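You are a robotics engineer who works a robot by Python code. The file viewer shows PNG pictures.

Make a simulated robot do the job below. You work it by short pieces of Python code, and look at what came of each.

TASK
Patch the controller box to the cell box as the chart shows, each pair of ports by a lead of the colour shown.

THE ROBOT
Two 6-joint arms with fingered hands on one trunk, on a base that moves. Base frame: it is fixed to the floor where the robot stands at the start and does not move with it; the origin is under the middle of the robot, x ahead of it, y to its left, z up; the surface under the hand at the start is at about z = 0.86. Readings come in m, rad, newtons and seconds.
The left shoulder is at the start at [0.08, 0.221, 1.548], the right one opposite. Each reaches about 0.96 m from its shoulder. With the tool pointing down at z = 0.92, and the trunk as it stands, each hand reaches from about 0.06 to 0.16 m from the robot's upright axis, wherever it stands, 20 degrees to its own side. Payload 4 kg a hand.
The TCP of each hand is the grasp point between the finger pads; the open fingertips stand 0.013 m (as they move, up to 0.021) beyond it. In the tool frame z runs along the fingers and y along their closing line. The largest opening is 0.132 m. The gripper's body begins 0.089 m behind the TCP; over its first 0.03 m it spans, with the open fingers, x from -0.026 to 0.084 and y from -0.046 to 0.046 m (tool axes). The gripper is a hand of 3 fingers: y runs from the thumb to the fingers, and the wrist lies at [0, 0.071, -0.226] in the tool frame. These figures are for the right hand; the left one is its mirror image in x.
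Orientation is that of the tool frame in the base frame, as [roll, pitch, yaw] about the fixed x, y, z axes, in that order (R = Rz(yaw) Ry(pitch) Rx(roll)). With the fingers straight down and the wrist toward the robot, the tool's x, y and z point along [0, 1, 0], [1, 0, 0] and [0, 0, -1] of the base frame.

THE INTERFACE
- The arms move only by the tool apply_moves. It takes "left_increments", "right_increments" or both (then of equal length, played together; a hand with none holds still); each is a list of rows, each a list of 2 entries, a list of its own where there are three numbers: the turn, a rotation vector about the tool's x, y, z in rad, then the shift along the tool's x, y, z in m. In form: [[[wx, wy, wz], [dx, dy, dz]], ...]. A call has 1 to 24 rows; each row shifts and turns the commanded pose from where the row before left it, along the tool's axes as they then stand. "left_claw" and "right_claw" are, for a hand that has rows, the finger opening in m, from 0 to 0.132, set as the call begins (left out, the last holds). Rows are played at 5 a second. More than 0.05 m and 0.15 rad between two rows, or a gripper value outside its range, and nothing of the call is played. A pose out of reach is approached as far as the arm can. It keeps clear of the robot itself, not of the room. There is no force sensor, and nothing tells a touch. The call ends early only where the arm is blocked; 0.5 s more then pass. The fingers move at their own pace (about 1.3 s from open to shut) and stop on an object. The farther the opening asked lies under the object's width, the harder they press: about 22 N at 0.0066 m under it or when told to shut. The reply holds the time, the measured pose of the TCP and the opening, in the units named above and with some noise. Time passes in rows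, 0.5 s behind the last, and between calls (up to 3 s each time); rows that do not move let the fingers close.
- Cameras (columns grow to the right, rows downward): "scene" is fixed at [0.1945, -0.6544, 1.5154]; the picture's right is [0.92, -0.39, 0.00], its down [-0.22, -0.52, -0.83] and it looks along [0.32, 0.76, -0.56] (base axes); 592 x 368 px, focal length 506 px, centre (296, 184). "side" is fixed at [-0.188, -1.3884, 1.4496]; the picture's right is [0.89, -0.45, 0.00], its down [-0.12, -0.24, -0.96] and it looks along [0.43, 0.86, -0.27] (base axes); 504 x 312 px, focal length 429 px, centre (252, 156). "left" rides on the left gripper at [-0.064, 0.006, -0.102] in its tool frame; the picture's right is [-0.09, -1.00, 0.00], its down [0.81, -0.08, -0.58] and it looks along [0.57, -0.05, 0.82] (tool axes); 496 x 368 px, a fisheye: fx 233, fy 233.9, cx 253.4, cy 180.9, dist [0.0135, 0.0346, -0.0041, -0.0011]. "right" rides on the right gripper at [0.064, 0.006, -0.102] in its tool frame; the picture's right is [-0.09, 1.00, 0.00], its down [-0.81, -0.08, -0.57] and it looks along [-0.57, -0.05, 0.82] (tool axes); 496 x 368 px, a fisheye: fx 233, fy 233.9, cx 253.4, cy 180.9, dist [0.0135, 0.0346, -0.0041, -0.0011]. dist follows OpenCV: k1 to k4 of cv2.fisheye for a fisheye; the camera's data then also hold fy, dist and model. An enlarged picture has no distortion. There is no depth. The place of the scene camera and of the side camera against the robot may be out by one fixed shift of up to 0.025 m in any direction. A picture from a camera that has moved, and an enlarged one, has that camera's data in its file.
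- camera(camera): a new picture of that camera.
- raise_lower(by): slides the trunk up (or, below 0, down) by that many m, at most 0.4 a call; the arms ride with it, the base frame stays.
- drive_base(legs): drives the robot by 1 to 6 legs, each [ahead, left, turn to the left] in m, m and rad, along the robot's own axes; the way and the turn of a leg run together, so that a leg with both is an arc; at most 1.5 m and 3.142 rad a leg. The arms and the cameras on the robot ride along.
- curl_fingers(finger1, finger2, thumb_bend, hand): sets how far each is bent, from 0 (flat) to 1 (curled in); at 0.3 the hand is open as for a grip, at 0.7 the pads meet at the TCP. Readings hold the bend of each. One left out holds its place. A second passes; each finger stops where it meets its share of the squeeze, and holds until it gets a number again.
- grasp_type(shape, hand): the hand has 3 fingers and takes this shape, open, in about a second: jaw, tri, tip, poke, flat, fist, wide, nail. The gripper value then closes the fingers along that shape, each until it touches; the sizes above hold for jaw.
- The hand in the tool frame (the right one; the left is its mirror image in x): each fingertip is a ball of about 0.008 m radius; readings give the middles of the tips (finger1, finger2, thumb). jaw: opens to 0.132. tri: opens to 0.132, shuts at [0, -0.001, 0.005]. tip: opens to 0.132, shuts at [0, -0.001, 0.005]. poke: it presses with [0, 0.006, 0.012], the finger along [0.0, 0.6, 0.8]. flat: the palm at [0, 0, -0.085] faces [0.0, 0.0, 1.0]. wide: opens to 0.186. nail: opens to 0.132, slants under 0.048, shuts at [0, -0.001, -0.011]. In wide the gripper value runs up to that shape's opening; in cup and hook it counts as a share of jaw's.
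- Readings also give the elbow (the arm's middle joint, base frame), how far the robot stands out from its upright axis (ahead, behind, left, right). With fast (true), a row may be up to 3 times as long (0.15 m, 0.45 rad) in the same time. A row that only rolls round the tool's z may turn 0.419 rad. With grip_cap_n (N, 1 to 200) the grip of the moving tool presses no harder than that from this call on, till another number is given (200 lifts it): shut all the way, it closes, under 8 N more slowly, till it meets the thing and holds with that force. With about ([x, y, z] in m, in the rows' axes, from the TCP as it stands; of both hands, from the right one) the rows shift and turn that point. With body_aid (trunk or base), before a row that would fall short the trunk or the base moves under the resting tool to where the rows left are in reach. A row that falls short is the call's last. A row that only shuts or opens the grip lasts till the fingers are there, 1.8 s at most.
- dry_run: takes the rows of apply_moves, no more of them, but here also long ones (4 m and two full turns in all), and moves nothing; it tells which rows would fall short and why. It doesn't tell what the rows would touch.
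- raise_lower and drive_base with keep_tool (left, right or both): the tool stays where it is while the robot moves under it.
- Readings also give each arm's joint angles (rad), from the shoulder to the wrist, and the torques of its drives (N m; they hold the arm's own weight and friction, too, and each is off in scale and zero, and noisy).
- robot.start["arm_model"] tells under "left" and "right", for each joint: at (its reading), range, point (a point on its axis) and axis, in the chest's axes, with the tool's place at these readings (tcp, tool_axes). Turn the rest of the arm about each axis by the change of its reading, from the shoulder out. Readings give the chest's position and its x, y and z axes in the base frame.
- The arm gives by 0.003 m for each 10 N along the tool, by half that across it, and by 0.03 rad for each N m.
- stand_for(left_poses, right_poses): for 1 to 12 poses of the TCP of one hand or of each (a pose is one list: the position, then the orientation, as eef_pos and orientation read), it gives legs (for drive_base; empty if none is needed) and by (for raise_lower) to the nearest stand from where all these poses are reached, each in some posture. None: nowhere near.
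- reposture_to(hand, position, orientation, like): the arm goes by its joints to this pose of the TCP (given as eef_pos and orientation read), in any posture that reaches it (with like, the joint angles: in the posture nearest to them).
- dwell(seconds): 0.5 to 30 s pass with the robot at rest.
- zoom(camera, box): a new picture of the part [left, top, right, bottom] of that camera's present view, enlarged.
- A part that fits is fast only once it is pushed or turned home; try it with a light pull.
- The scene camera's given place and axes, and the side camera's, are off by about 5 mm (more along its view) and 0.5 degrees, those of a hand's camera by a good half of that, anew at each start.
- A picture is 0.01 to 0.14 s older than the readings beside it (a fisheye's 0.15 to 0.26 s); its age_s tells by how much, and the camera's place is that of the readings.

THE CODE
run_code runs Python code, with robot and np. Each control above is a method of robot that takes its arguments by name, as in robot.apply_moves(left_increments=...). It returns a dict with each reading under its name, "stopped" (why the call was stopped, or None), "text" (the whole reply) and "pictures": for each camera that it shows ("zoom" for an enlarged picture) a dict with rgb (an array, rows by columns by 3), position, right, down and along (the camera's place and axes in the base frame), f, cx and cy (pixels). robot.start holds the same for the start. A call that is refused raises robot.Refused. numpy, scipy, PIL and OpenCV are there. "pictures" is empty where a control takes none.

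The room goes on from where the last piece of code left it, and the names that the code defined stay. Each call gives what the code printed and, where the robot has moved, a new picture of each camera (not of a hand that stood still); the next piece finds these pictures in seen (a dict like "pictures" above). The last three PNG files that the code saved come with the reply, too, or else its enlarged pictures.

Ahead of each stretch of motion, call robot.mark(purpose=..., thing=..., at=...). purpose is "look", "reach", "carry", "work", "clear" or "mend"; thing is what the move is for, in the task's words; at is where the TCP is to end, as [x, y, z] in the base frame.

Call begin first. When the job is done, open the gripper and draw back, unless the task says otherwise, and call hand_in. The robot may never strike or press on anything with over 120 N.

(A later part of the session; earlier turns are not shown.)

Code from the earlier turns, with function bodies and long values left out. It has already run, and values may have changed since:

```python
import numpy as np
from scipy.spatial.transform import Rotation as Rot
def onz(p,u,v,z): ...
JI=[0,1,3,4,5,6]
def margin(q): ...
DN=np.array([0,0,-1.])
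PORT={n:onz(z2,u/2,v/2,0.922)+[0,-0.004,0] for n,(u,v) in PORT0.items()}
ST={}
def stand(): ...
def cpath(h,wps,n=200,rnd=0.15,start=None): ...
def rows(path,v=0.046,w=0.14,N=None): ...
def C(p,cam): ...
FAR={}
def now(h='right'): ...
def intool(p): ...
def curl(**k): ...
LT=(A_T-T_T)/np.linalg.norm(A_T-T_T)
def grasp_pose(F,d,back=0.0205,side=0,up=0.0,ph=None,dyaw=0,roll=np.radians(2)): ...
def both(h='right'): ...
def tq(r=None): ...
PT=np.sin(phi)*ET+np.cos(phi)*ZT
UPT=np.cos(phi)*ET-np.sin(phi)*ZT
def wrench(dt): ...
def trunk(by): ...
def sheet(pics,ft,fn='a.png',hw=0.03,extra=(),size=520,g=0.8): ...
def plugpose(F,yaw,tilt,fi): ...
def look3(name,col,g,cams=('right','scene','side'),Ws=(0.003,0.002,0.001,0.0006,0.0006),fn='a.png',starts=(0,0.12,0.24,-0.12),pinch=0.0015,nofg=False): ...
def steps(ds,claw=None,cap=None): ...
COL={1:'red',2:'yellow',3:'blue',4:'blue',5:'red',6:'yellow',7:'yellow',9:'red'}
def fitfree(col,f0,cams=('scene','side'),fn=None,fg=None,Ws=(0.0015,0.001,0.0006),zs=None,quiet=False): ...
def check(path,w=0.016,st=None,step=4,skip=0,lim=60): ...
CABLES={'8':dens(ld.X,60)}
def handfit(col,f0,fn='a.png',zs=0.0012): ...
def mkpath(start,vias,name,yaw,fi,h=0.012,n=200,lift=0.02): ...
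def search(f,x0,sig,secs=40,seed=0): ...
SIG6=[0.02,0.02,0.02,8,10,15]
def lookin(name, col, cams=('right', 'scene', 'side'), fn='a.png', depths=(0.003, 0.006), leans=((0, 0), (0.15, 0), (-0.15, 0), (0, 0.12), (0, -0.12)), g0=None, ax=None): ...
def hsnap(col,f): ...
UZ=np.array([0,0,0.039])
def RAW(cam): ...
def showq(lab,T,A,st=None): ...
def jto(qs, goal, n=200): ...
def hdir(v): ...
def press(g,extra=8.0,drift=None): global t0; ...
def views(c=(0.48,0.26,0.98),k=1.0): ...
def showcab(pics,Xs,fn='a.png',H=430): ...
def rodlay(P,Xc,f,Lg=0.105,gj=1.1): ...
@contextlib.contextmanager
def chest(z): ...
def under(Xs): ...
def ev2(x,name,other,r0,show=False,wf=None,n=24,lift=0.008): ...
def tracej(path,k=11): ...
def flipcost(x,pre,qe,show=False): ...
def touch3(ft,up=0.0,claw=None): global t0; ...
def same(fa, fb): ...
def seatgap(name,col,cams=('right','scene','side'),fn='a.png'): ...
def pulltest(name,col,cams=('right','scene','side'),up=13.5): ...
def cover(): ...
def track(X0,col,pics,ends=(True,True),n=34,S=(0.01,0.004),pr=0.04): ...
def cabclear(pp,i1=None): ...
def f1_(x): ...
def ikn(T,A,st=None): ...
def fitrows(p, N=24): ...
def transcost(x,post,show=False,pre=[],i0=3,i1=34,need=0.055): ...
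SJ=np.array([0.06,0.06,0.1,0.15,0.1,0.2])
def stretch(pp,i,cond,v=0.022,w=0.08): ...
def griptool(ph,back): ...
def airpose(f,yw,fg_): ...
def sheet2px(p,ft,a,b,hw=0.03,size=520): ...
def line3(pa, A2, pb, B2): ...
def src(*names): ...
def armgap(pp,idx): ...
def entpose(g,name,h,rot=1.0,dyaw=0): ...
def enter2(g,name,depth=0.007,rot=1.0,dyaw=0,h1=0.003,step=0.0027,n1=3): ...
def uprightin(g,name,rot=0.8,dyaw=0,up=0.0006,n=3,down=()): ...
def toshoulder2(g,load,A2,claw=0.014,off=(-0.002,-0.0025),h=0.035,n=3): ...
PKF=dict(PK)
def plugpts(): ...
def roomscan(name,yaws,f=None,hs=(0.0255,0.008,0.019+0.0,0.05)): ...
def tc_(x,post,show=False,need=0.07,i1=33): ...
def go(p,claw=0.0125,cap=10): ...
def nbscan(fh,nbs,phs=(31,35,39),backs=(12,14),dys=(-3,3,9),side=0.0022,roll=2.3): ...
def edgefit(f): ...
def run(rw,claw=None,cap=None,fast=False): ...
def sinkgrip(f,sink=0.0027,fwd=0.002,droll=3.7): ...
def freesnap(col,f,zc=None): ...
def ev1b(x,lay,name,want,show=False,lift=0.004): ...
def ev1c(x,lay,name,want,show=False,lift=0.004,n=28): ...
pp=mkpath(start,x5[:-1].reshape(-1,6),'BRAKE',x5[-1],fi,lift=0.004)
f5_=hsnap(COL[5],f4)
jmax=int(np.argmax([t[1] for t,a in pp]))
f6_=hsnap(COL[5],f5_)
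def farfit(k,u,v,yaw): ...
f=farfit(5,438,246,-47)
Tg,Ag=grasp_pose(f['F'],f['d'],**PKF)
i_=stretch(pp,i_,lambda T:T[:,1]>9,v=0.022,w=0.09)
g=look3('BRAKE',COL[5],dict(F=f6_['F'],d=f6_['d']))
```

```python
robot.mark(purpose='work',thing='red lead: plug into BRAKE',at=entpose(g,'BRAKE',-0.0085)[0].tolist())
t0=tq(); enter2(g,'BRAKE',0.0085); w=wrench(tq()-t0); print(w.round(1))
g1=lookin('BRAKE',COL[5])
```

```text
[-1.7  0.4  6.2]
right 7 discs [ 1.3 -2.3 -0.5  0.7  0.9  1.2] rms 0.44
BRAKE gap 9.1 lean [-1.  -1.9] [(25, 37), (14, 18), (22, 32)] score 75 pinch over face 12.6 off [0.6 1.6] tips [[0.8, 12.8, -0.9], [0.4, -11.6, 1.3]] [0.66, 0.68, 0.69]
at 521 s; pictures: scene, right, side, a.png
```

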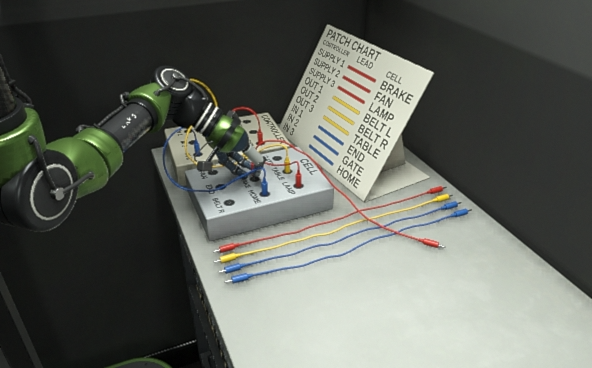

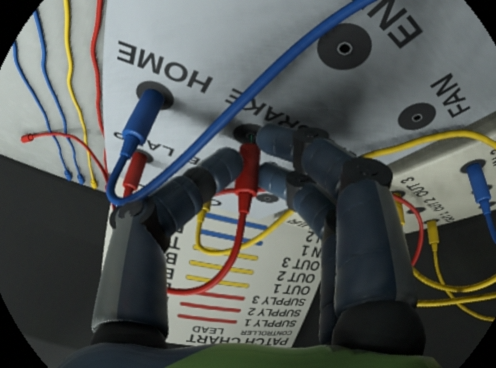

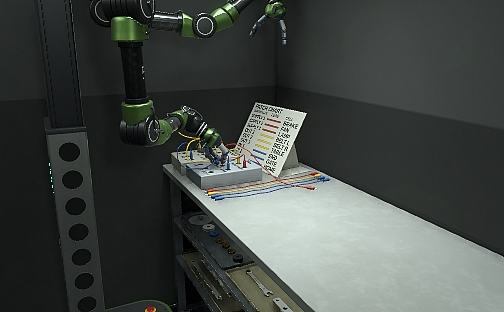

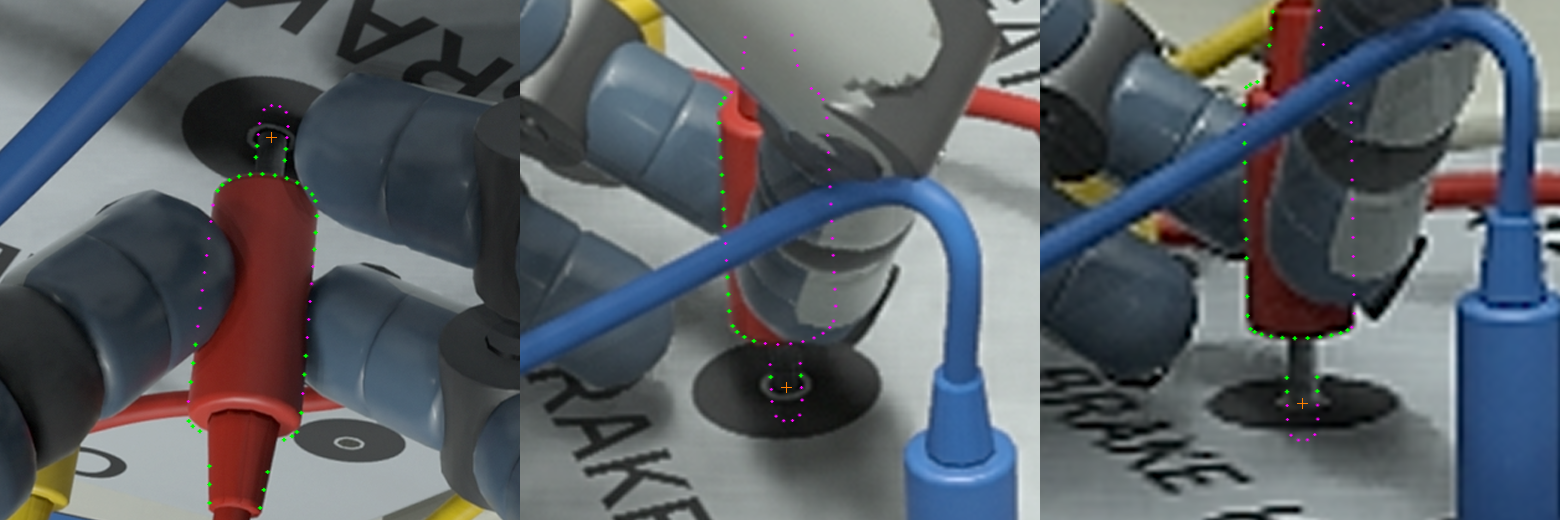

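```python
def nominal():
    T,A=both(); return Rot.from_rotvec(np.cross(A@PT,DN)).as_matrix()@A
toshoulder2(g1,5.5,nominal(),off=(-0.002,-0.0025))
g2=lookin('BRAKE',COL[5])
```

```text
shift [ 4.2 -0.4 24.4]
right 8 discs [-0.8 -2.4 -0.4  2.9  1.7  3.6] rms 0.24
BRAKE gap 8.1 lean [-1.4 -0.2] [(34, 40), (28, 39), (32, 44)] score 111 pinch over face 35.7 off [-0.4 -2. ] tips [[-0.3, 16.2, 1.0], [-1.0, -16.0, -1.2]] [0.66, 0.66, 0.65]
at 522 s; pictures: scene, right, side, a.png
```

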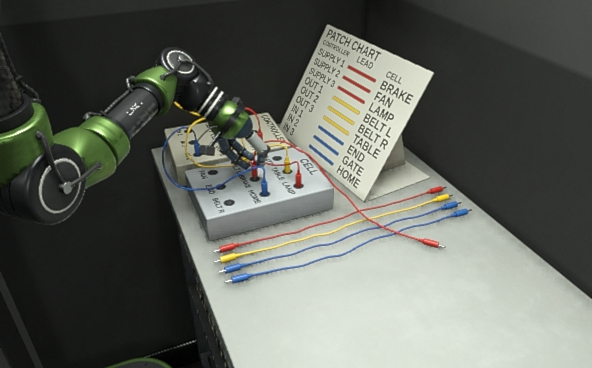

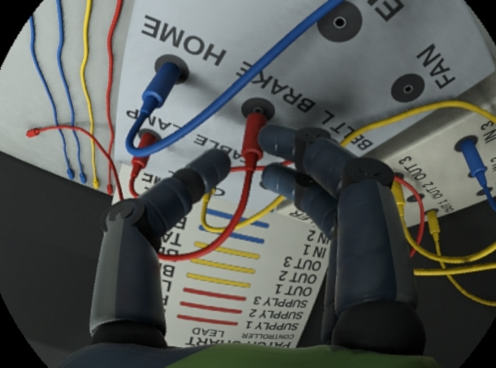

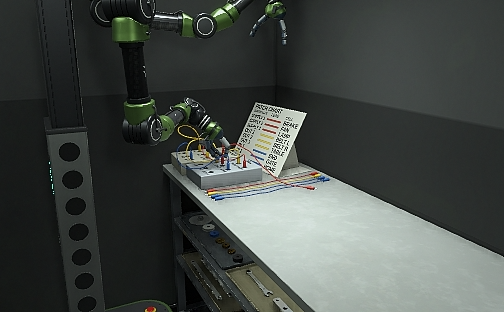

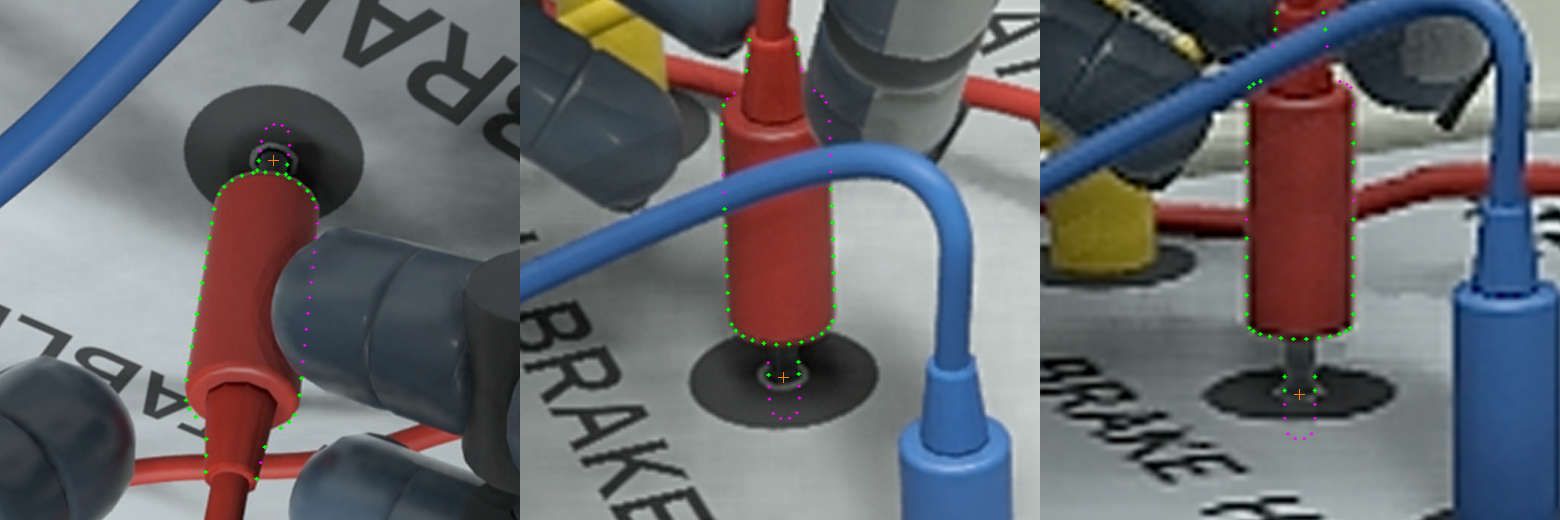

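```python
curl(finger2=0.705,thumb_bend=0.725)
g2=lookin('BRAKE',COL[5]); e_=(PORT['BRAKE']-(g2['F']-0.035*g2['d']))*1e3; print(e_[:2].round(1), e_@hdir(LT), e_@hdir(UPT))
```

```text
bend [0.66, 0.69, 0.72] tips rel [[9.47, 6.43, 20.24], [0.08, 11.99, -1.24], [0.15, -7.66, 3.35]] w 0.0091
right 7 discs [-0.9 -1.9 -0.7  3.8  1.1  3.7] rms 0.21
BRAKE gap 8.2 lean [ 0.1 -1.3] [(25, 30), (23, 35), (31, 38)] score 91 pinch over face 35.2 off [ 0.4 -1.8] tips [[0.1, 12.0, -1.2], [0.2, -7.7, 3.4]] [0.66, 0.69, 0.72]
[ 0.3 -1. ] -1.0174493177058246 -0.12611031624100943
at 523 s; pictures: scene, right, side, a.png
```

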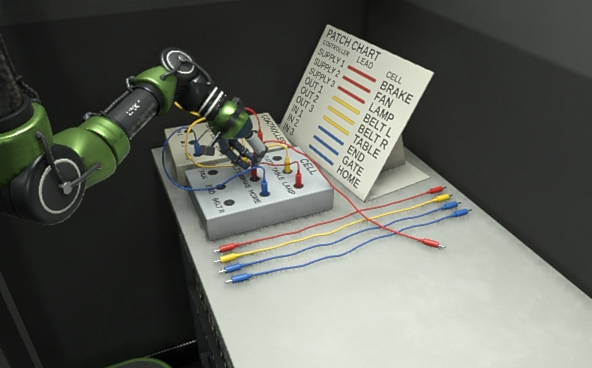

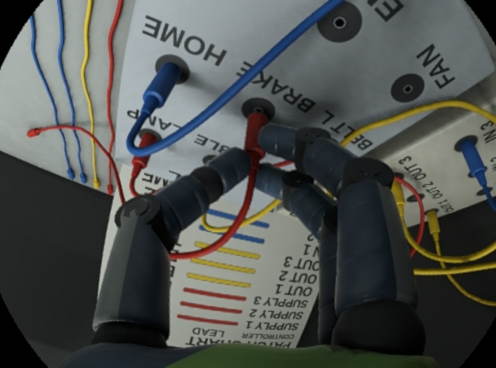

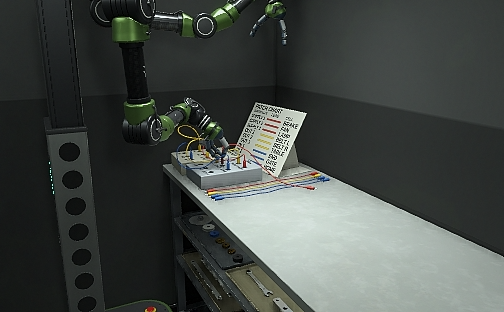

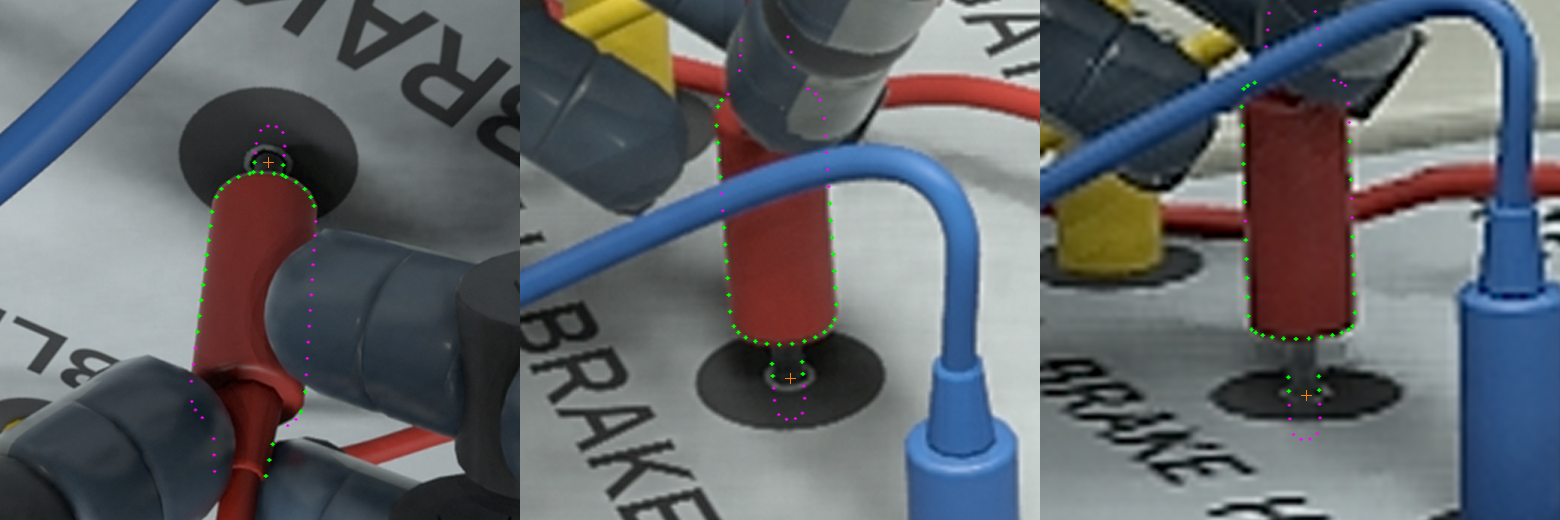

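```python
g2['P']=PORT['BRAKE']; press(g2,extra=7.5); s_=seatgap('BRAKE',COL[5])
```

```text
drift [-0.8 -1.2  0. ] force [0.9 0.2 9.3] [0.66, 0.7, 0.7] [[-0.6, 9.6, -2.3], [1.2, -8.8, 2.5]]
right 6 discs [-0.3 -0.2 -2.4  3.9 -0.8  3.1] rms 0.53
BRAKE gap 0.0 lean [0.4 1.3] [(16, 26), (26, 35), (30, 37)]
at 525 s; pictures: scene, right, side, a.png
```

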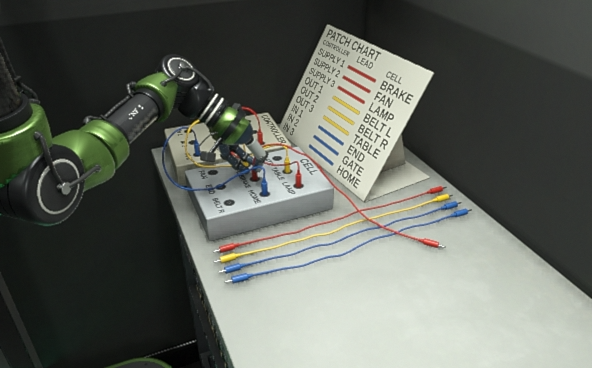

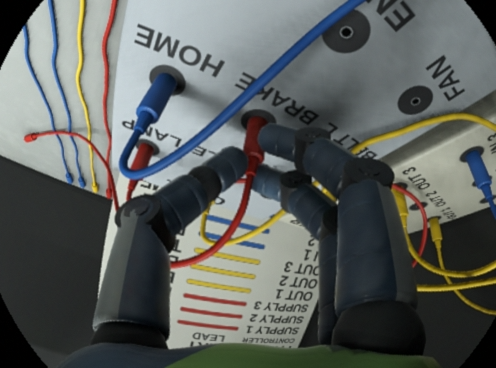

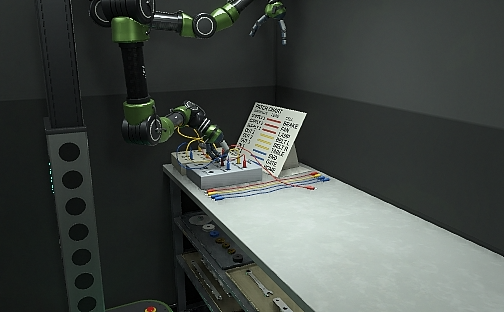

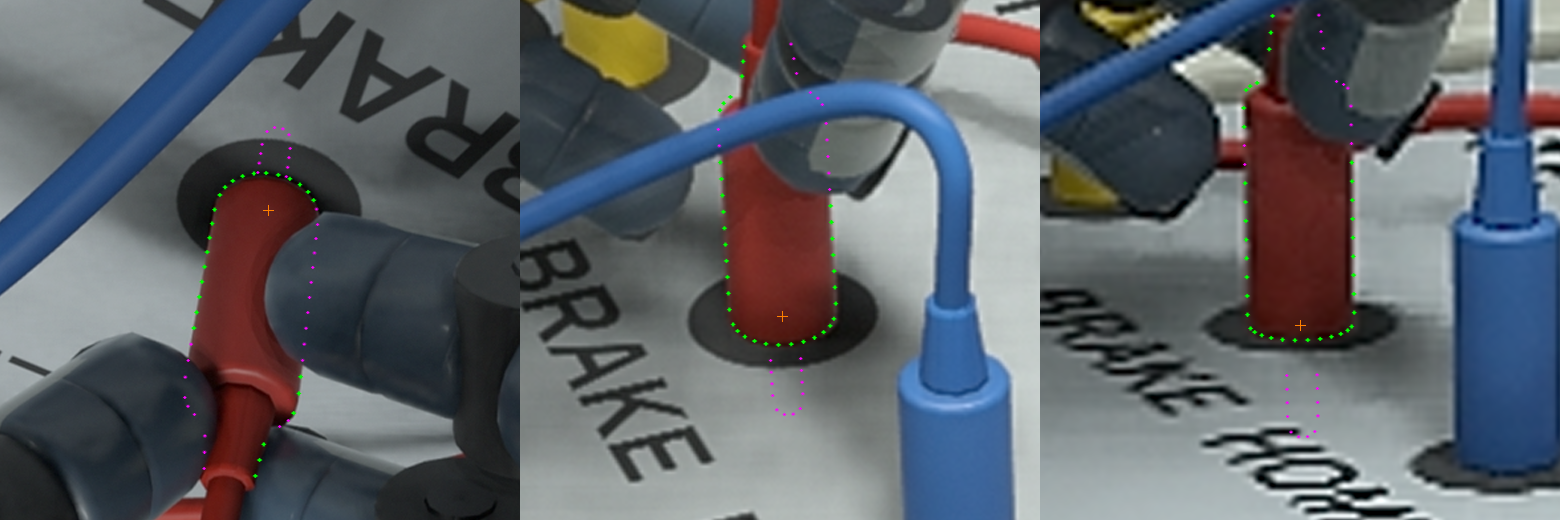

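```python
s_=pulltest('BRAKE',COL[5],up=13)
f=FAR[5]=fitfree(COL[5],FAR[5]); P=PORT['BRAKE']; pics=views((0.56,0.10,0.95),1.5)
X0=np.array([P+UZ,P+[0,0,0.07],P+[0.03,-0.02,0.10],[0.55,0.14,1.0],[0.60,0.07,0.94],[0.65,0.0,0.88],f['F']-0.039*f['d']])
X5=track(X0,COL[5],pics,ends=(True,False),S=(0.02,0.01,0.004)); showcab(pics,[X5],'b.png'); print(X5[::3].round(3))
```

```text
pull [ 0.2  0.2 -0.7] [0.66, 0.69, 0.73] [[-0.5, 11.2, -1.6], [-0.4, -7.9, 2.9]]
right 8 discs [ 0.2 -1.8 -0.9  3.9  0.6  2.3] rms 0.35
BRAKE gap -0.8 lean [ 0.4 -0.1] [(20, 21), (22, 26), (24, 29)]
('scene', 'side') F [ 0.7391 -0.0871  0.8665] yaw -47.7 dz -0.006 [(47, 60), (37, 60)]
[[ 0.469  0.192  0.959]
 [ 0.483  0.189  0.994]
 [ 0.512  0.169  1.008]
 [ 0.543  0.148  0.996]
 [ 0.571  0.128  0.976]
 [ 0.589  0.105  0.949]
 [ 0.611  0.092  0.919]
 [ 0.634  0.073  0.894]
 [ 0.648  0.041  0.875]
 [ 0.668  0.008  0.867]
 [ 0.691 -0.025  0.865]
 [ 0.713 -0.058  0.867]]
at 526 s; pictures: scene, right, side, a.png, b.png
```

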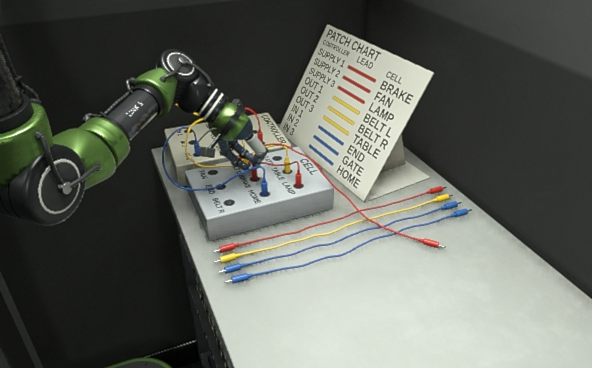

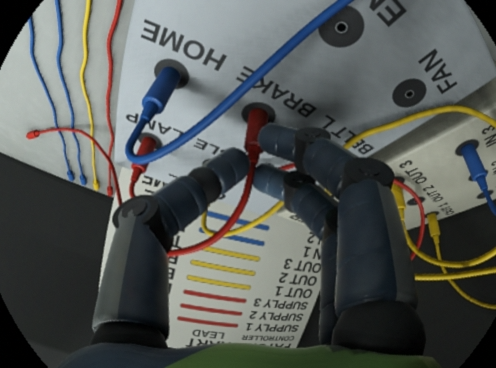

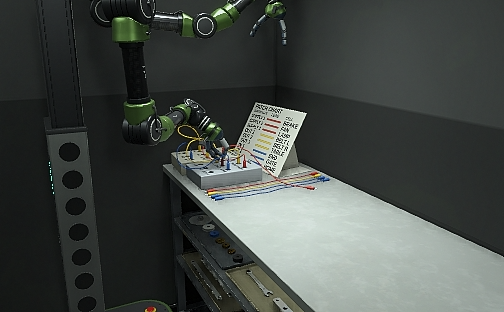

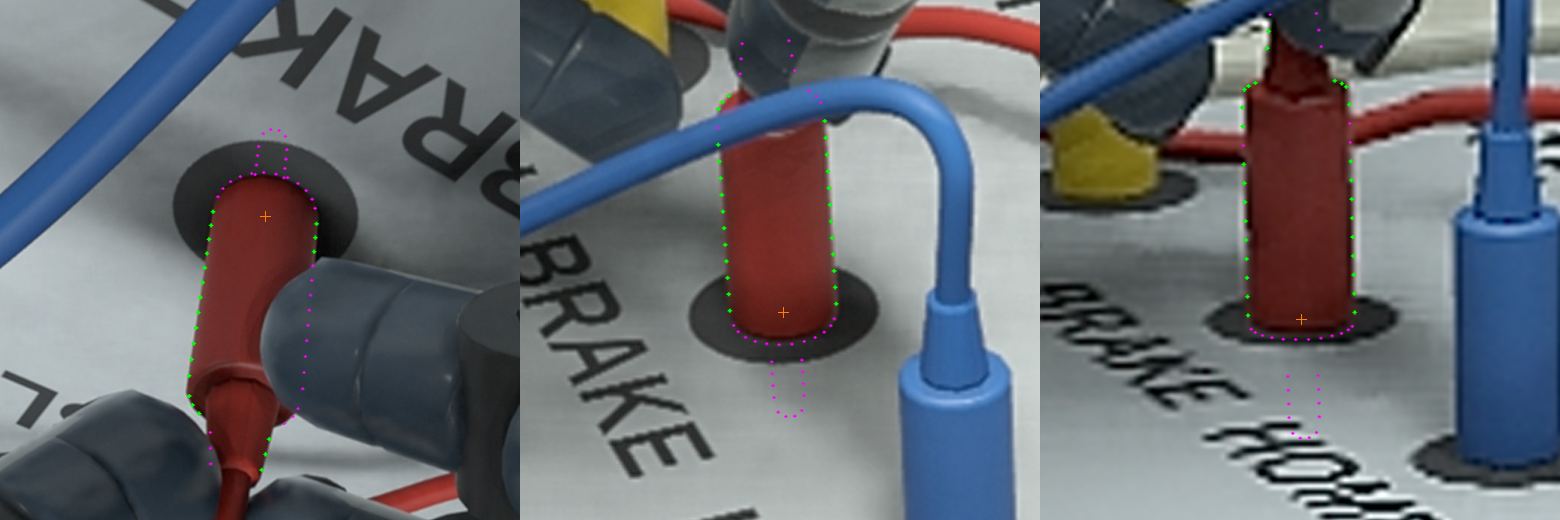

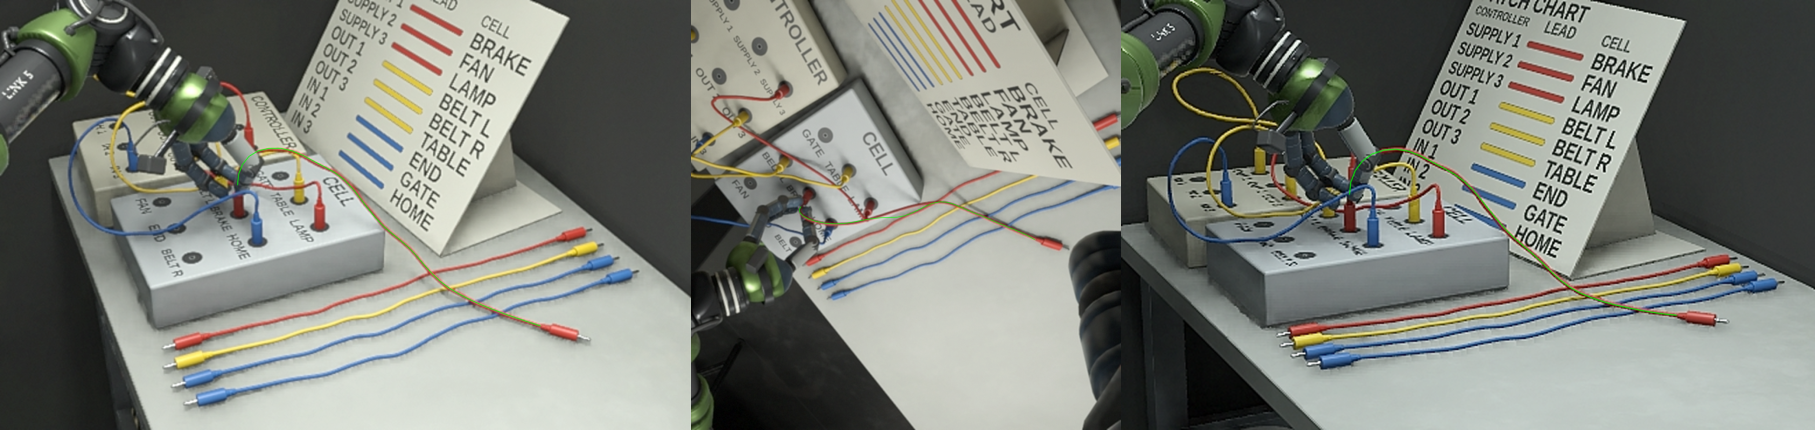

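```python
PK=PKF; f=FAR[5]; Tg,Ag=grasp_pose(f['F'],f['d'],**PK); start=(Tg,Ag); fi=dict(F=Ag.T@(f['F']-Tg)-0.001*UPT,d=Ag.T@f['d']); r0=rodlay(PORT['BRAKE'],X5[1:-1],f)
for z in (1.36,1.385,1.41,1.44):
    with chest(z):
        for yw in (130,140,150):
            t,a=plugpose(PORT['SUPPLY 1']+[0,0,0.008],yw,0,fi); q=ikn(t,a); t2,a2=plugpose(PORT['SUPPLY 1']+[0,0,0.06],yw,0,fi)
            print(z,yw,None if q is None else (q[JI].round(2),round(margin(q),2)), '' if q is None else check(cpath('right',[(t,a)],start=(t2,a2),n=9),st=stand(),lim=50).split('] ')[-1])
```

```text
1.36 130 (array([-0.62,  0.75,  1.01,  0.76, -1.17,  2.7 ]), np.float64(0.3)) {'ctrl': (3, 'B0', 8), 'left': (34, 'T2', 0), 'leftarm': (31, 'wrist', 0), 'cab8': (46, 'fore', 8), 'cab9': (29, 'A2', 4)}
1.36 140 (array([-0.61,  0.85,  0.81,  0.86, -1.24,  2.5 ]), np.float64(0.46)) {'ctrl': (3, 'B0', 8), 'left': (27, 'T2', 8), 'leftarm': (10, 'fore', 0), 'cab9': (35, 'A2', 4)}
1.36 150 (array([-0.61,  1.01,  0.51,  0.94, -1.28,  2.26]), np.float64(0.16)) {'ctrl': (3, 'B0', 8), 'left': (21, 'T2', 8), 'face': (42, 'cam', 8), 'leftarm': (-5, 'fore', 0), 'cab9': (42, 'A2', 4)}
1.385 130 (array([-0.62,  0.74,  0.94,  0.78, -1.12,  2.65]), np.float64(0.35)) {'ctrl': (3, 'B0', 8), 'left': (34, 'T2', 0), 'leftarm': (43, 'fore', 0), 'cab9': (29, 'A2', 4)}
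1.385 140 (array([-0.61,  0.86,  0.73,  0.88, -1.18,  2.43]), np.float64(0.38)) {'ctrl': (3, 'B0', 8), 'left': (27, 'T2', 8), 'leftarm': (24, 'fore', 0), 'cab9': (35, 'A2', 4)}
1.385 150 None 
1.41 130 (array([-0.62,  0.75,  0.86,  0.81, -1.06,  2.59]), np.float64(0.41)) {'ctrl': (3, 'B0', 8), 'left': (34, 'T2', 0), 'cab9': (29, 'A2', 4)}
1.41 140 (array([-0.61,  0.88,  0.61,  0.92, -1.13,  2.35]), np.float64(0.26)) {'ctrl': (3, 'B0', 8), 'left': (27, 'T2', 8), 'leftarm': (41, 'wrist', 0), 'cab9': (35, 'A2', 4)}
1.41 150 None 
1.44 130 (array([-0.62,  0.76,  0.74,  0.86, -0.99,  2.5 ]), np.float64(0.39)) {'ctrl': (3, 'B0', 8), 'left': (34, 'T2', 0), 'cab9': (29, 'A2', 4)}
1.44 140 (array([-0.61,  0.96,  0.37,  0.99, -1.03,  2.2 ]), np.float64(0.02)) {'ctrl': (3, 'B0', 8), 'left': (27, 'T2', 8), 'cab9': (35, 'A2', 4)}
1.44 150 None
at 526 s; pictures: none, as the robot has not moved
```

```python
ZC=1.41
x0=np.r_[0.74,-0.10,0.92,130,62,130, 0.64,0.09,1.08,140,48,165, 0.58,0.30,1.07,140,28,215, 0.55,0.43,1.0,137,12,240, 137]
sig=np.r_[np.tile(SIG6,4),2]
def ev2b(x,name,other,r0,ymax=140): 
    v=x[:-1].reshape(-1,6); return ev2(x,name,other,r0)+2*max(0,x[-1]-ymax)+300*max(0,0.995-v[-1,2])+300*max(0,0.9-v[0,2])+300*max(0,1.05-v[2,2])
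with chest(ZC):
    Xs=ev2(x0,'SUPPLY 1','BRAKE',r0,show=True)
    x2=search(lambda x:ev2b(x,'SUPPLY 1','BRAKE',r0,138),x0,sig,secs=60)
    Xs=ev2(x2,'SUPPLY 1','BRAKE',r0,show=True)
T,A=both(); CABLES['5']=X5
ret=[(T-0.05*A[:,2]+[0,0,0.004],A),(T-0.065*A[:,2]+[0,0,0.045],A)]; pr=cpath('right',ret,start=(T,A)); print(check(pr))
```

```text
cost 15.9 pen 0.0 touch 0.0 low 0.0 rows 20
 Mp [ 9 11 12 12 12 11  9  6  3 -1 -2 -1  0  1  3  5  8 10 11 12 12 11 10  9  7]
 My [ -4  -5  -5  -6  -7  -9 -12 -13 -10  -2   9   9   7   5   3   1   1   0   0   1   3   5   5   4   2]
 cl [27 33 33 33 33 32 30 29 29 24 31 32 33 34 36 36 36 36 37 37 38 38 39 38 37]
 Tw [  0   6   7   3   1   6   8   0 -18 -40 -39 -23  -5  13  31  49  67  84 100 117 134 145 154 165 176]
 un [0 0 0 0 0 0 0 0 0 0 0 0 0 0 0 0 0 0 0 0 0 0 0 0 0]
[[  0.74  -0.1    0.92 130.    62.   130.  ]
 [  0.64   0.09   1.08 140.    48.   165.  ]
 [  0.58   0.3    1.07 140.    28.   215.  ]
 [  0.55   0.43   1.   137.    12.   240.  ]] 137.0 arch twist 188 {'BELT L': (19, 124), 'OUT 2': (4, 154), 'OUT 3': (20, 153)}
evals 187 cost 14.3
cost 14.3 pen 0.0 touch 0.0 low 0.0 rows 21
 Mp [ 9 10 11 12 12 10  6  0  0 -1 -1  0 -1 -1  1  3  5  5  3 -1 -5 -3  3  8  7]
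 My [-4 -3 -3 -1 -1 -4 -4  7 12 13 13 13 12 10  7  5  4  3  2  2  3  4  4  4  2]
 cl [27 34 34 34 35 33 33 31 35 36 37 37 36 35 36 37 37 37 36 30 20 23 37 38 37]
 Tw [  0  -3 -11 -24 -25 -14 -25 -61 -55 -39 -21  -4  12  30  49  67  86 107 132 156 171 179 176 169 176]
 un [0 0 0 0 0 0 0 0 0 0 0 0 0 0 0 0 0 0 0 0 0 0 0 0 0]
[[  0.75  -0.13   0.9  126.54  62.93 136.16]
 [  0.63   0.08   1.08 128.9   37.47 184.89]
 [  0.59   0.3    1.07 138.19  20.91 231.57]
 [  0.58   0.42   1.   130.99  21.16 275.05]] 137.0 arch twist 188 {'BELT L': (19, 124), 'OUT 2': (3, 155), 'OUT 3': (19, 153)}
margin (0.3, 196, 5) body 0.11 dq 0.01 rows 4 qend [-0.85 -0.04  2.05 -0.92 -1.71 -1.49] {'cell': (23, 'B0', 0), 'cab8': (-2, 'T1', 48), 'cab9': (41, 'A0', 0), 'cab7': (21, 'A0', 0), 'cab6': (32, 'A1', 0), 'cab5': (8, 'A0', 20)}
at 526 s; pictures: none, as the robot has not moved
```

```python
ret=[(T-0.04*A[:,2]+[0,0,0.008],A),(T-0.05*A[:,2]+[0,0,0.055],A)]; pr=cpath('right',ret,start=(T,A))
robot.mark(purpose='clear',thing='red lead: plug in BRAKE',at=ret[-1][0].tolist())
run(rows(pr,v=0.026,w=0.1),claw=0.018,cap=10); print(ST['right_eef_pos'])
pics=views((0.44,0.24,0.97),1.25)
P=PORT['HOME']; X_=CABLES['8']; 
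if np.linalg.norm(X_[0]-P)>0.1: X_=X_[::-1]
X0=np.r_[[X_[0],P+[0,0,0.055],[0.44,0.15,0.965],[0.39,0.18,0.94],[0.34,0.23,0.94],[0.31,0.28,0.975],[0.33,0.33,1.015],[0.375,0.34,1.0],X_[-1]]]
CABLES['8']=track(X0,COL[8],pics,S=(0.02,0.01,0.004))
for k in '679': CABLES[k]=track(CABLES[k],COL[int(k)],pics,S=(0.006,0.003))
showcab(pics,list(CABLES.values())); cover()
```

```text
[0.4466, 0.1823, 1.0658]
8 {'END': (11, 13)}
9 {'OUT 2': (21, 57)}
7 {'FAN': (17, 5)}
6 {'IN 1': (6, 128), 'IN 2': (18, 97)}
5 {'BRAKE': (0, 39)}
at 528 s; pictures: scene, right, side, a.png
```

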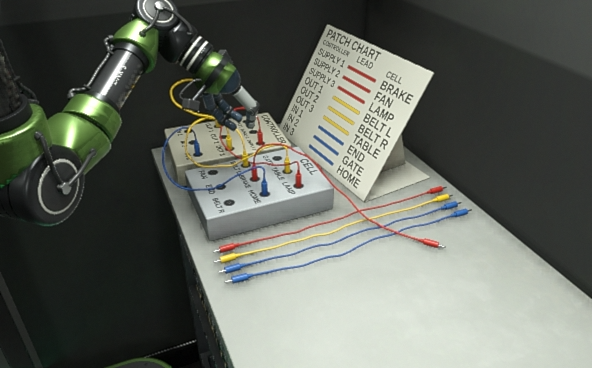

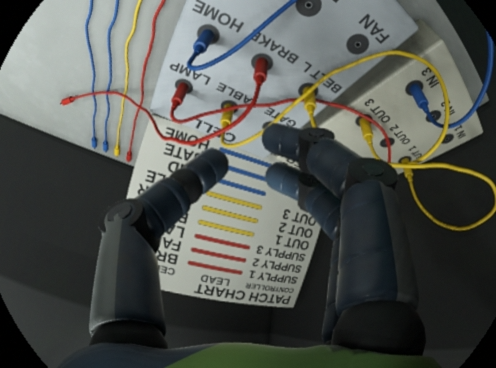

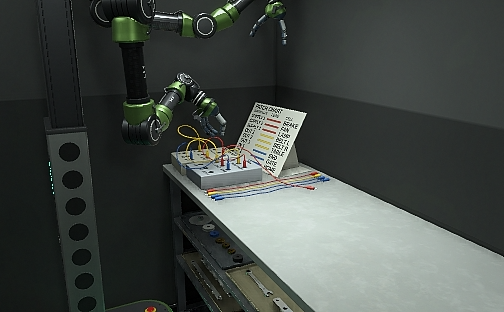

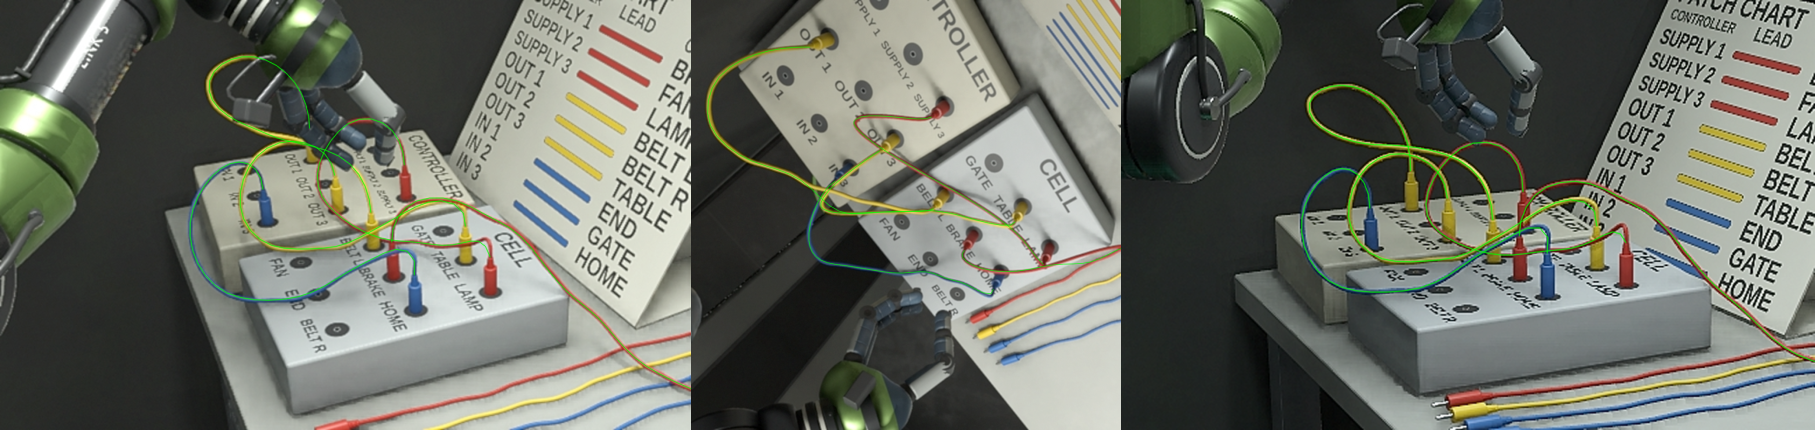

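```python
def tofar(k,ZC,secs=20,need=0.06):
    global Tg,Ag
    Tg,Ag=grasp_pose(FAR[k]['F'],FAR[k]['d'],**PKF); dz=stand()[3]-ZC; H=(Tg+[0,0,0.018+dz],Ag); qh=ikn(*H); qa=np.array(ST['right_joint angles'])
    x0=np.r_[(0.67*qa+0.33*qh)[JI],(0.33*qa+0.67*qh)[JI]]
    xt=search(lambda x:transcost(x,[qh],need=need,i1=40),x0,np.tile(SJ,2),secs=secs); qs=transcost(xt,[qh],show=True,i1=40); p=jto(qs,H); tracej(p,7); print(check(p)); return p
p=tofar(5,ZC)
```

```text
evals 1064 cost 32.7
len 0.39 rot 3.95 clear 0.060
0 [0.446 0.182 1.065] z [ 0.4   0.13 -0.91] W [0.31 0.21 1.26]
33 [0.527 0.115 1.053] z [ 0.62  0.18 -0.76] W [0.37 0.14 1.23]
66 [0.585 0.057 1.045] z [ 0.83  0.1  -0.54] W [0.41 0.1  1.19]
99 [0.623 0.029 1.038] z [ 0.96 -0.09 -0.28] W [0.43 0.09 1.15]
132 [ 0.658 -0.001  1.034] z [ 0.9  -0.42 -0.11] W [0.46 0.1  1.13]
165 [ 0.684 -0.029  1.022] z [ 0.73 -0.65 -0.19] W [0.51 0.09 1.13]
199 [ 0.729 -0.074  1.014] z [ 0.58 -0.67 -0.45] W [0.56 0.03 1.14]
margin (0.31, 0, 5) body 0.12 dq 0.09 rows 30 qend [-0.17  0.29  1.28 -0.3  -0.64  1.97] {'cab8': (56, 'cam', 92), 'cab9': (58, 'cam', 112), 'cab5': (34, 'cam', 116)}
at 528 s; pictures: none, as the robot has not moved
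```

```python
PK=PKF
robot.mark(purpose='reach',thing='red lead: other plug',at=Tg.tolist())
go(p); T,A=both(); trunk(float(Tg[2]+0.018-T[2])); print(ST['right_eef_pos'],stand())
fh=handfit(COL[5],FAR[5])
```

```text
24 rows fast True [0.7287, -0.0747, 1.0126] [ 0.7289 -0.0739  1.0143] (0.0041, 0.1643, 0.002, 1.5311)
[0.7272, -0.0758, 0.8942] (0.0047, 0.1648, 0.002, 1.4131)
plug [ 0.7387 -0.0842  0.8649] yaw -47.9 [(43, 51)] rel [ 12.96  -2.07 -21.6 ]
at 536 s; pictures: scene, right, left, side, a.png
```

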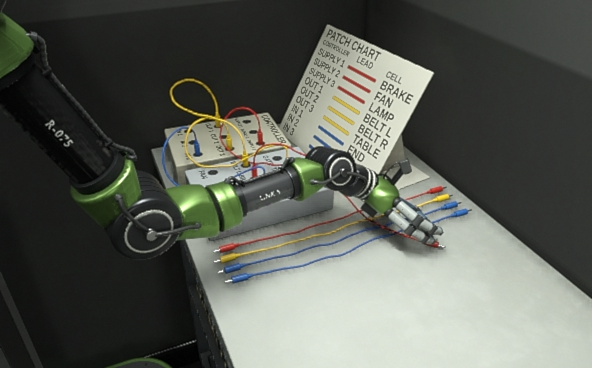

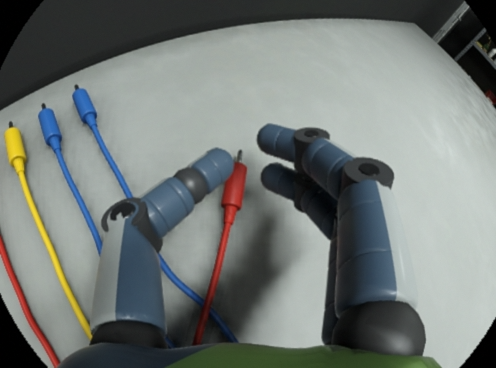

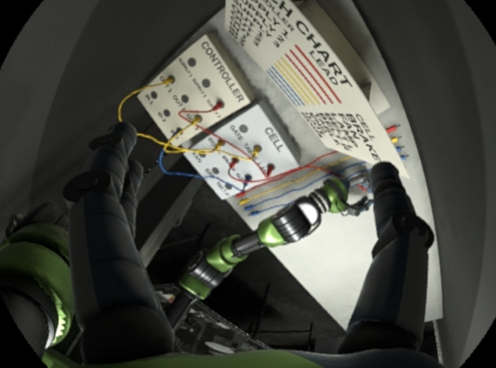

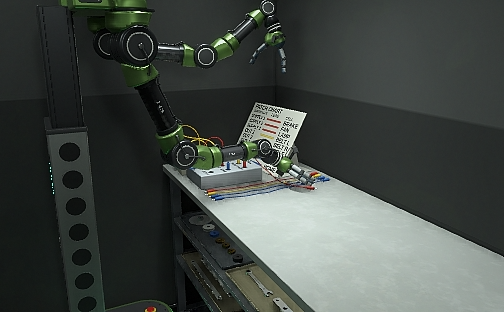

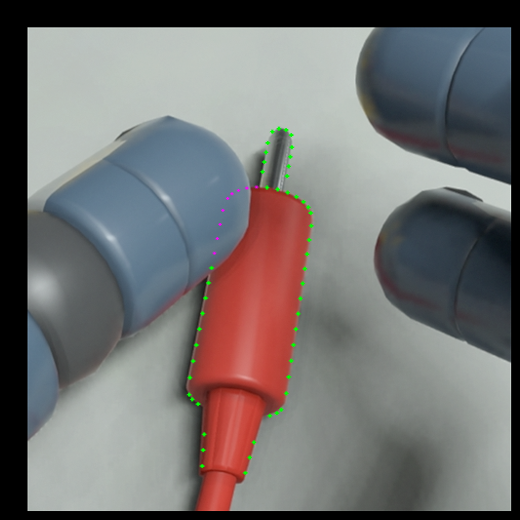

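```python
print(check(cpath('right',[(Tg,Ag)],start=both(),n=9)))
touch3(fh,up=-0.0003); fh2=handfit(COL[5],fh)
```

```text
margin (0.85, 8, 6) body 0.24 dq 0.04 rows 1 qend [-0.17  0.3   1.2  -0.33 -0.57  2.01] {'cell': (46, 'flange', 8), 'table': (-1, 'T0', 8), 'cab9': (57, 'wrist', 8), 'cab5': (18, 'T0', 8)}
force [0.  0.5 3.7] z 0.8776 cmd 0.874 tips [[-0.1, 15.7, 0.2], [-0.1, -14.3, 0.0]]
plug [ 0.7399 -0.0832  0.8652] yaw -48.1 [(33, 43)] rel [15.07  0.75 -2.85]
at 538 s; pictures: scene, right, side, a.png
```

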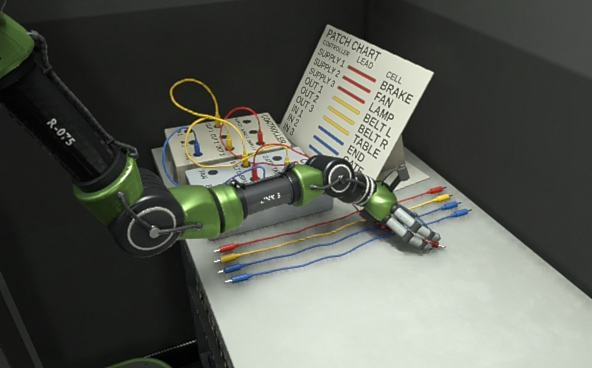

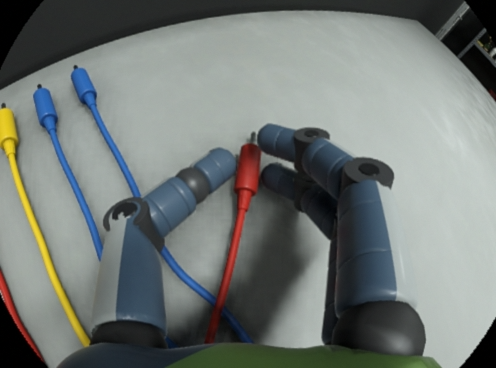

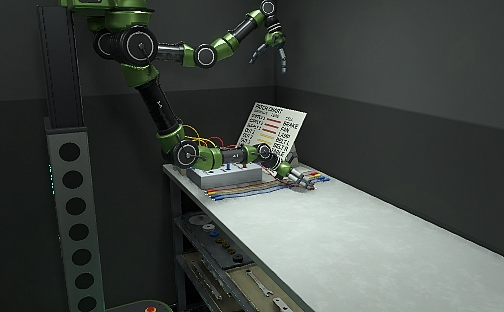

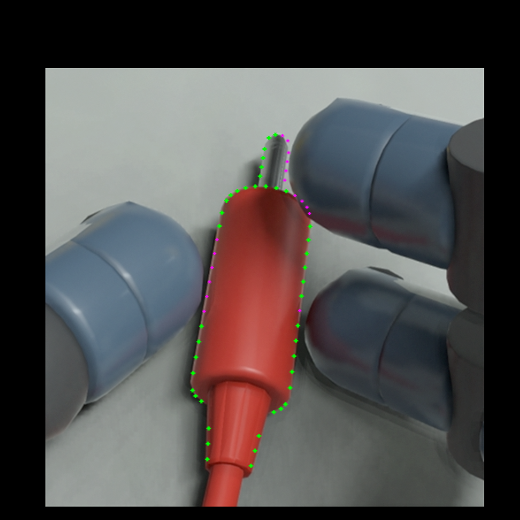

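```python
curl(finger2=0.705,thumb_bend=0.69)
tn,an=now(); f_=dict(F=an.T@(fh2['F']-tn),d=an.T@fh2['d']); f1=hsnap(COL[5],f_); print(wrench(tq()-t0).round(1))
sheet([intool(f1['pics'][0])],f1,'a.png')
```

```text
bend [0.66, 0.67, 0.67] tips rel [[9.64, 5.49, 19.56], [1.19, 12.22, -2.16], [0.2, -14.31, 0.9]] w 0.0147
t 539.0 F [16.1 -1.  -2.9] lat/up [-0.7 -0.8] off [-0.2  2.1] [(36, 45)] [0.66, 0.67, 0.67] [[1.2, 12.2, -2.2], [0.2, -14.3, 0.9]]
[-1.8 -0.8  5.8]
at 539 s; pictures: scene, side, a.png
```

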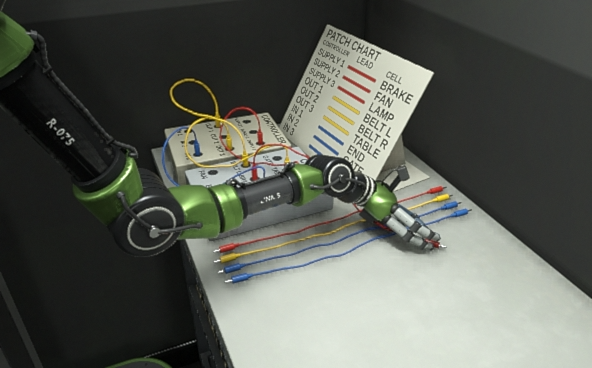

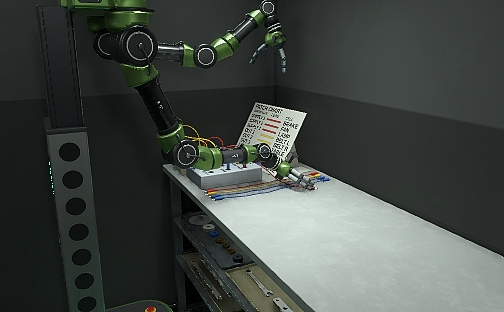

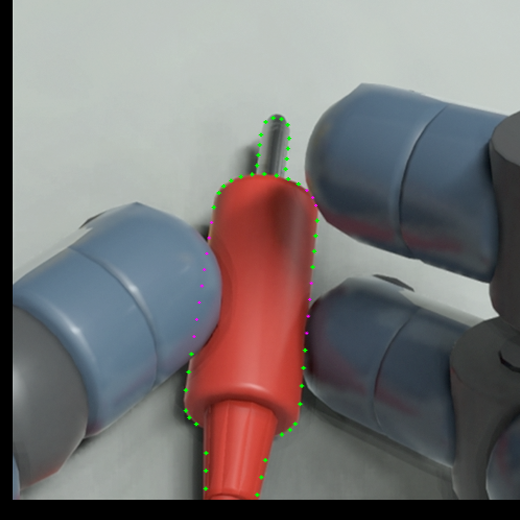

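```python
robot.mark(purpose='carry',thing='red lead: other plug to SUPPLY 1',at=plugpose(PORT['SUPPLY 1']+[0,0,0.0255],135,0,f1)[0].tolist())
steps([(0,0,1.3),(0,0,0.9),(0,0,1.1),(0,0,2),(0,0,3),(0,0,4)])
f2=hsnap(COL[5],f1); same(f1,f2); sheet([intool(f2['pics'][0])],f2,'a.png'); print(wrench(tq()-t0).round(1))
CABLES.pop('5',None); fi=dict(F=f2['F'],d=f2['d']); start=both(); r0=rodlay(PORT['BRAKE'],X5[1:-1],dict(F=start[0]+start[1]@fi['F'],d=start[1]@fi['d']))
x1=np.r_[0.735,-0.09,0.925,130,62,132, 0.635,0.09,1.07,136,44,172, 0.58,0.30,1.065,138,26,220, 0.555,0.43,1.0,135,14,250, 135]
Xs=ev2(x1,'SUPPLY 1','BRAKE',r0,show=True,lift=0.005)
pp=mkpath(start,x1[:-1].reshape(-1,6),'SUPPLY 1',x1[-1],fi,lift=0.005); print(check(pp)); print(cabclear(pp)[::10].round(0))
```

```text
t 541.1 F [16.8  0.4 -3.5] lat/up [2.1 1.8] off [0.6 3.9] [(30, 35)] [0.66, 0.68, 0.69] [[0.2, 12.3, -1.6], [0.3, -11.5, 1.4]]
moved in view: face [1.1 0.1] tail [-0.4  0.1]
[ 0.8  0.4 -0.4]
cost 15.6 pen 0.0 touch 0.0 low 0.0 rows 20
 Mp [ 9 11 12 13 13 12  9  6  1 -2 -2 -2 -2 -1  2  4  7  9 10 10 10  9  9  8  6]
 My [ -4  -5  -6  -7  -8 -10 -12 -12  -7   7  11  11   9   6   4   2   2   1   1   2   3   5   6   4   2]
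 cl [31 31 31 31 30 29 28 28 29 28 32 33 32 33 34 34 34 35 35 35 36 37 37 36 35]
 Tw [  0   6   8   5   3   5   2 -12 -38 -53 -38 -20  -2  17  36  55  72  89 106 125 140 148 152 161 172]
 un [0 0 0 0 0 0 0 0 0 0 0 0 0 0 0 0 0 0 0 0 0 0 0 0 0]
[[  0.74  -0.09   0.92 130.    62.   132.  ]
 [  0.64   0.09   1.07 136.    44.   172.  ]
 [  0.58   0.3    1.06 138.    26.   220.  ]
 [  0.56   0.43   1.   135.    14.   250.  ]] 135.0 arch twist 182 {'BELT L': (18, 127), 'OUT 2': (1, 157), 'OUT 3': (16, 157)}
margin (0.43, 192, 6) body 0.24 dq 0.08 rows 21 qend [-0.61  0.78  0.85  0.86 -1.12  2.5 ] {'cell': (49, 'flange', 0), 'ctrl': (22, 'B0', 199), 'table': (10, 'T0', 0), 'left': (32, 'T2', 196), 'leftarm': (56, 'wrist', 188), 'cab9': (30, 'A2', 199)}
[ 59.  95. 135. 167. 182. 176. 177. 169. 152. 143. 128. 118. 102. 102.  91.  62.  44.  36.  39.  41.]
at 541 s; pictures: scene, right, side, a.png
```

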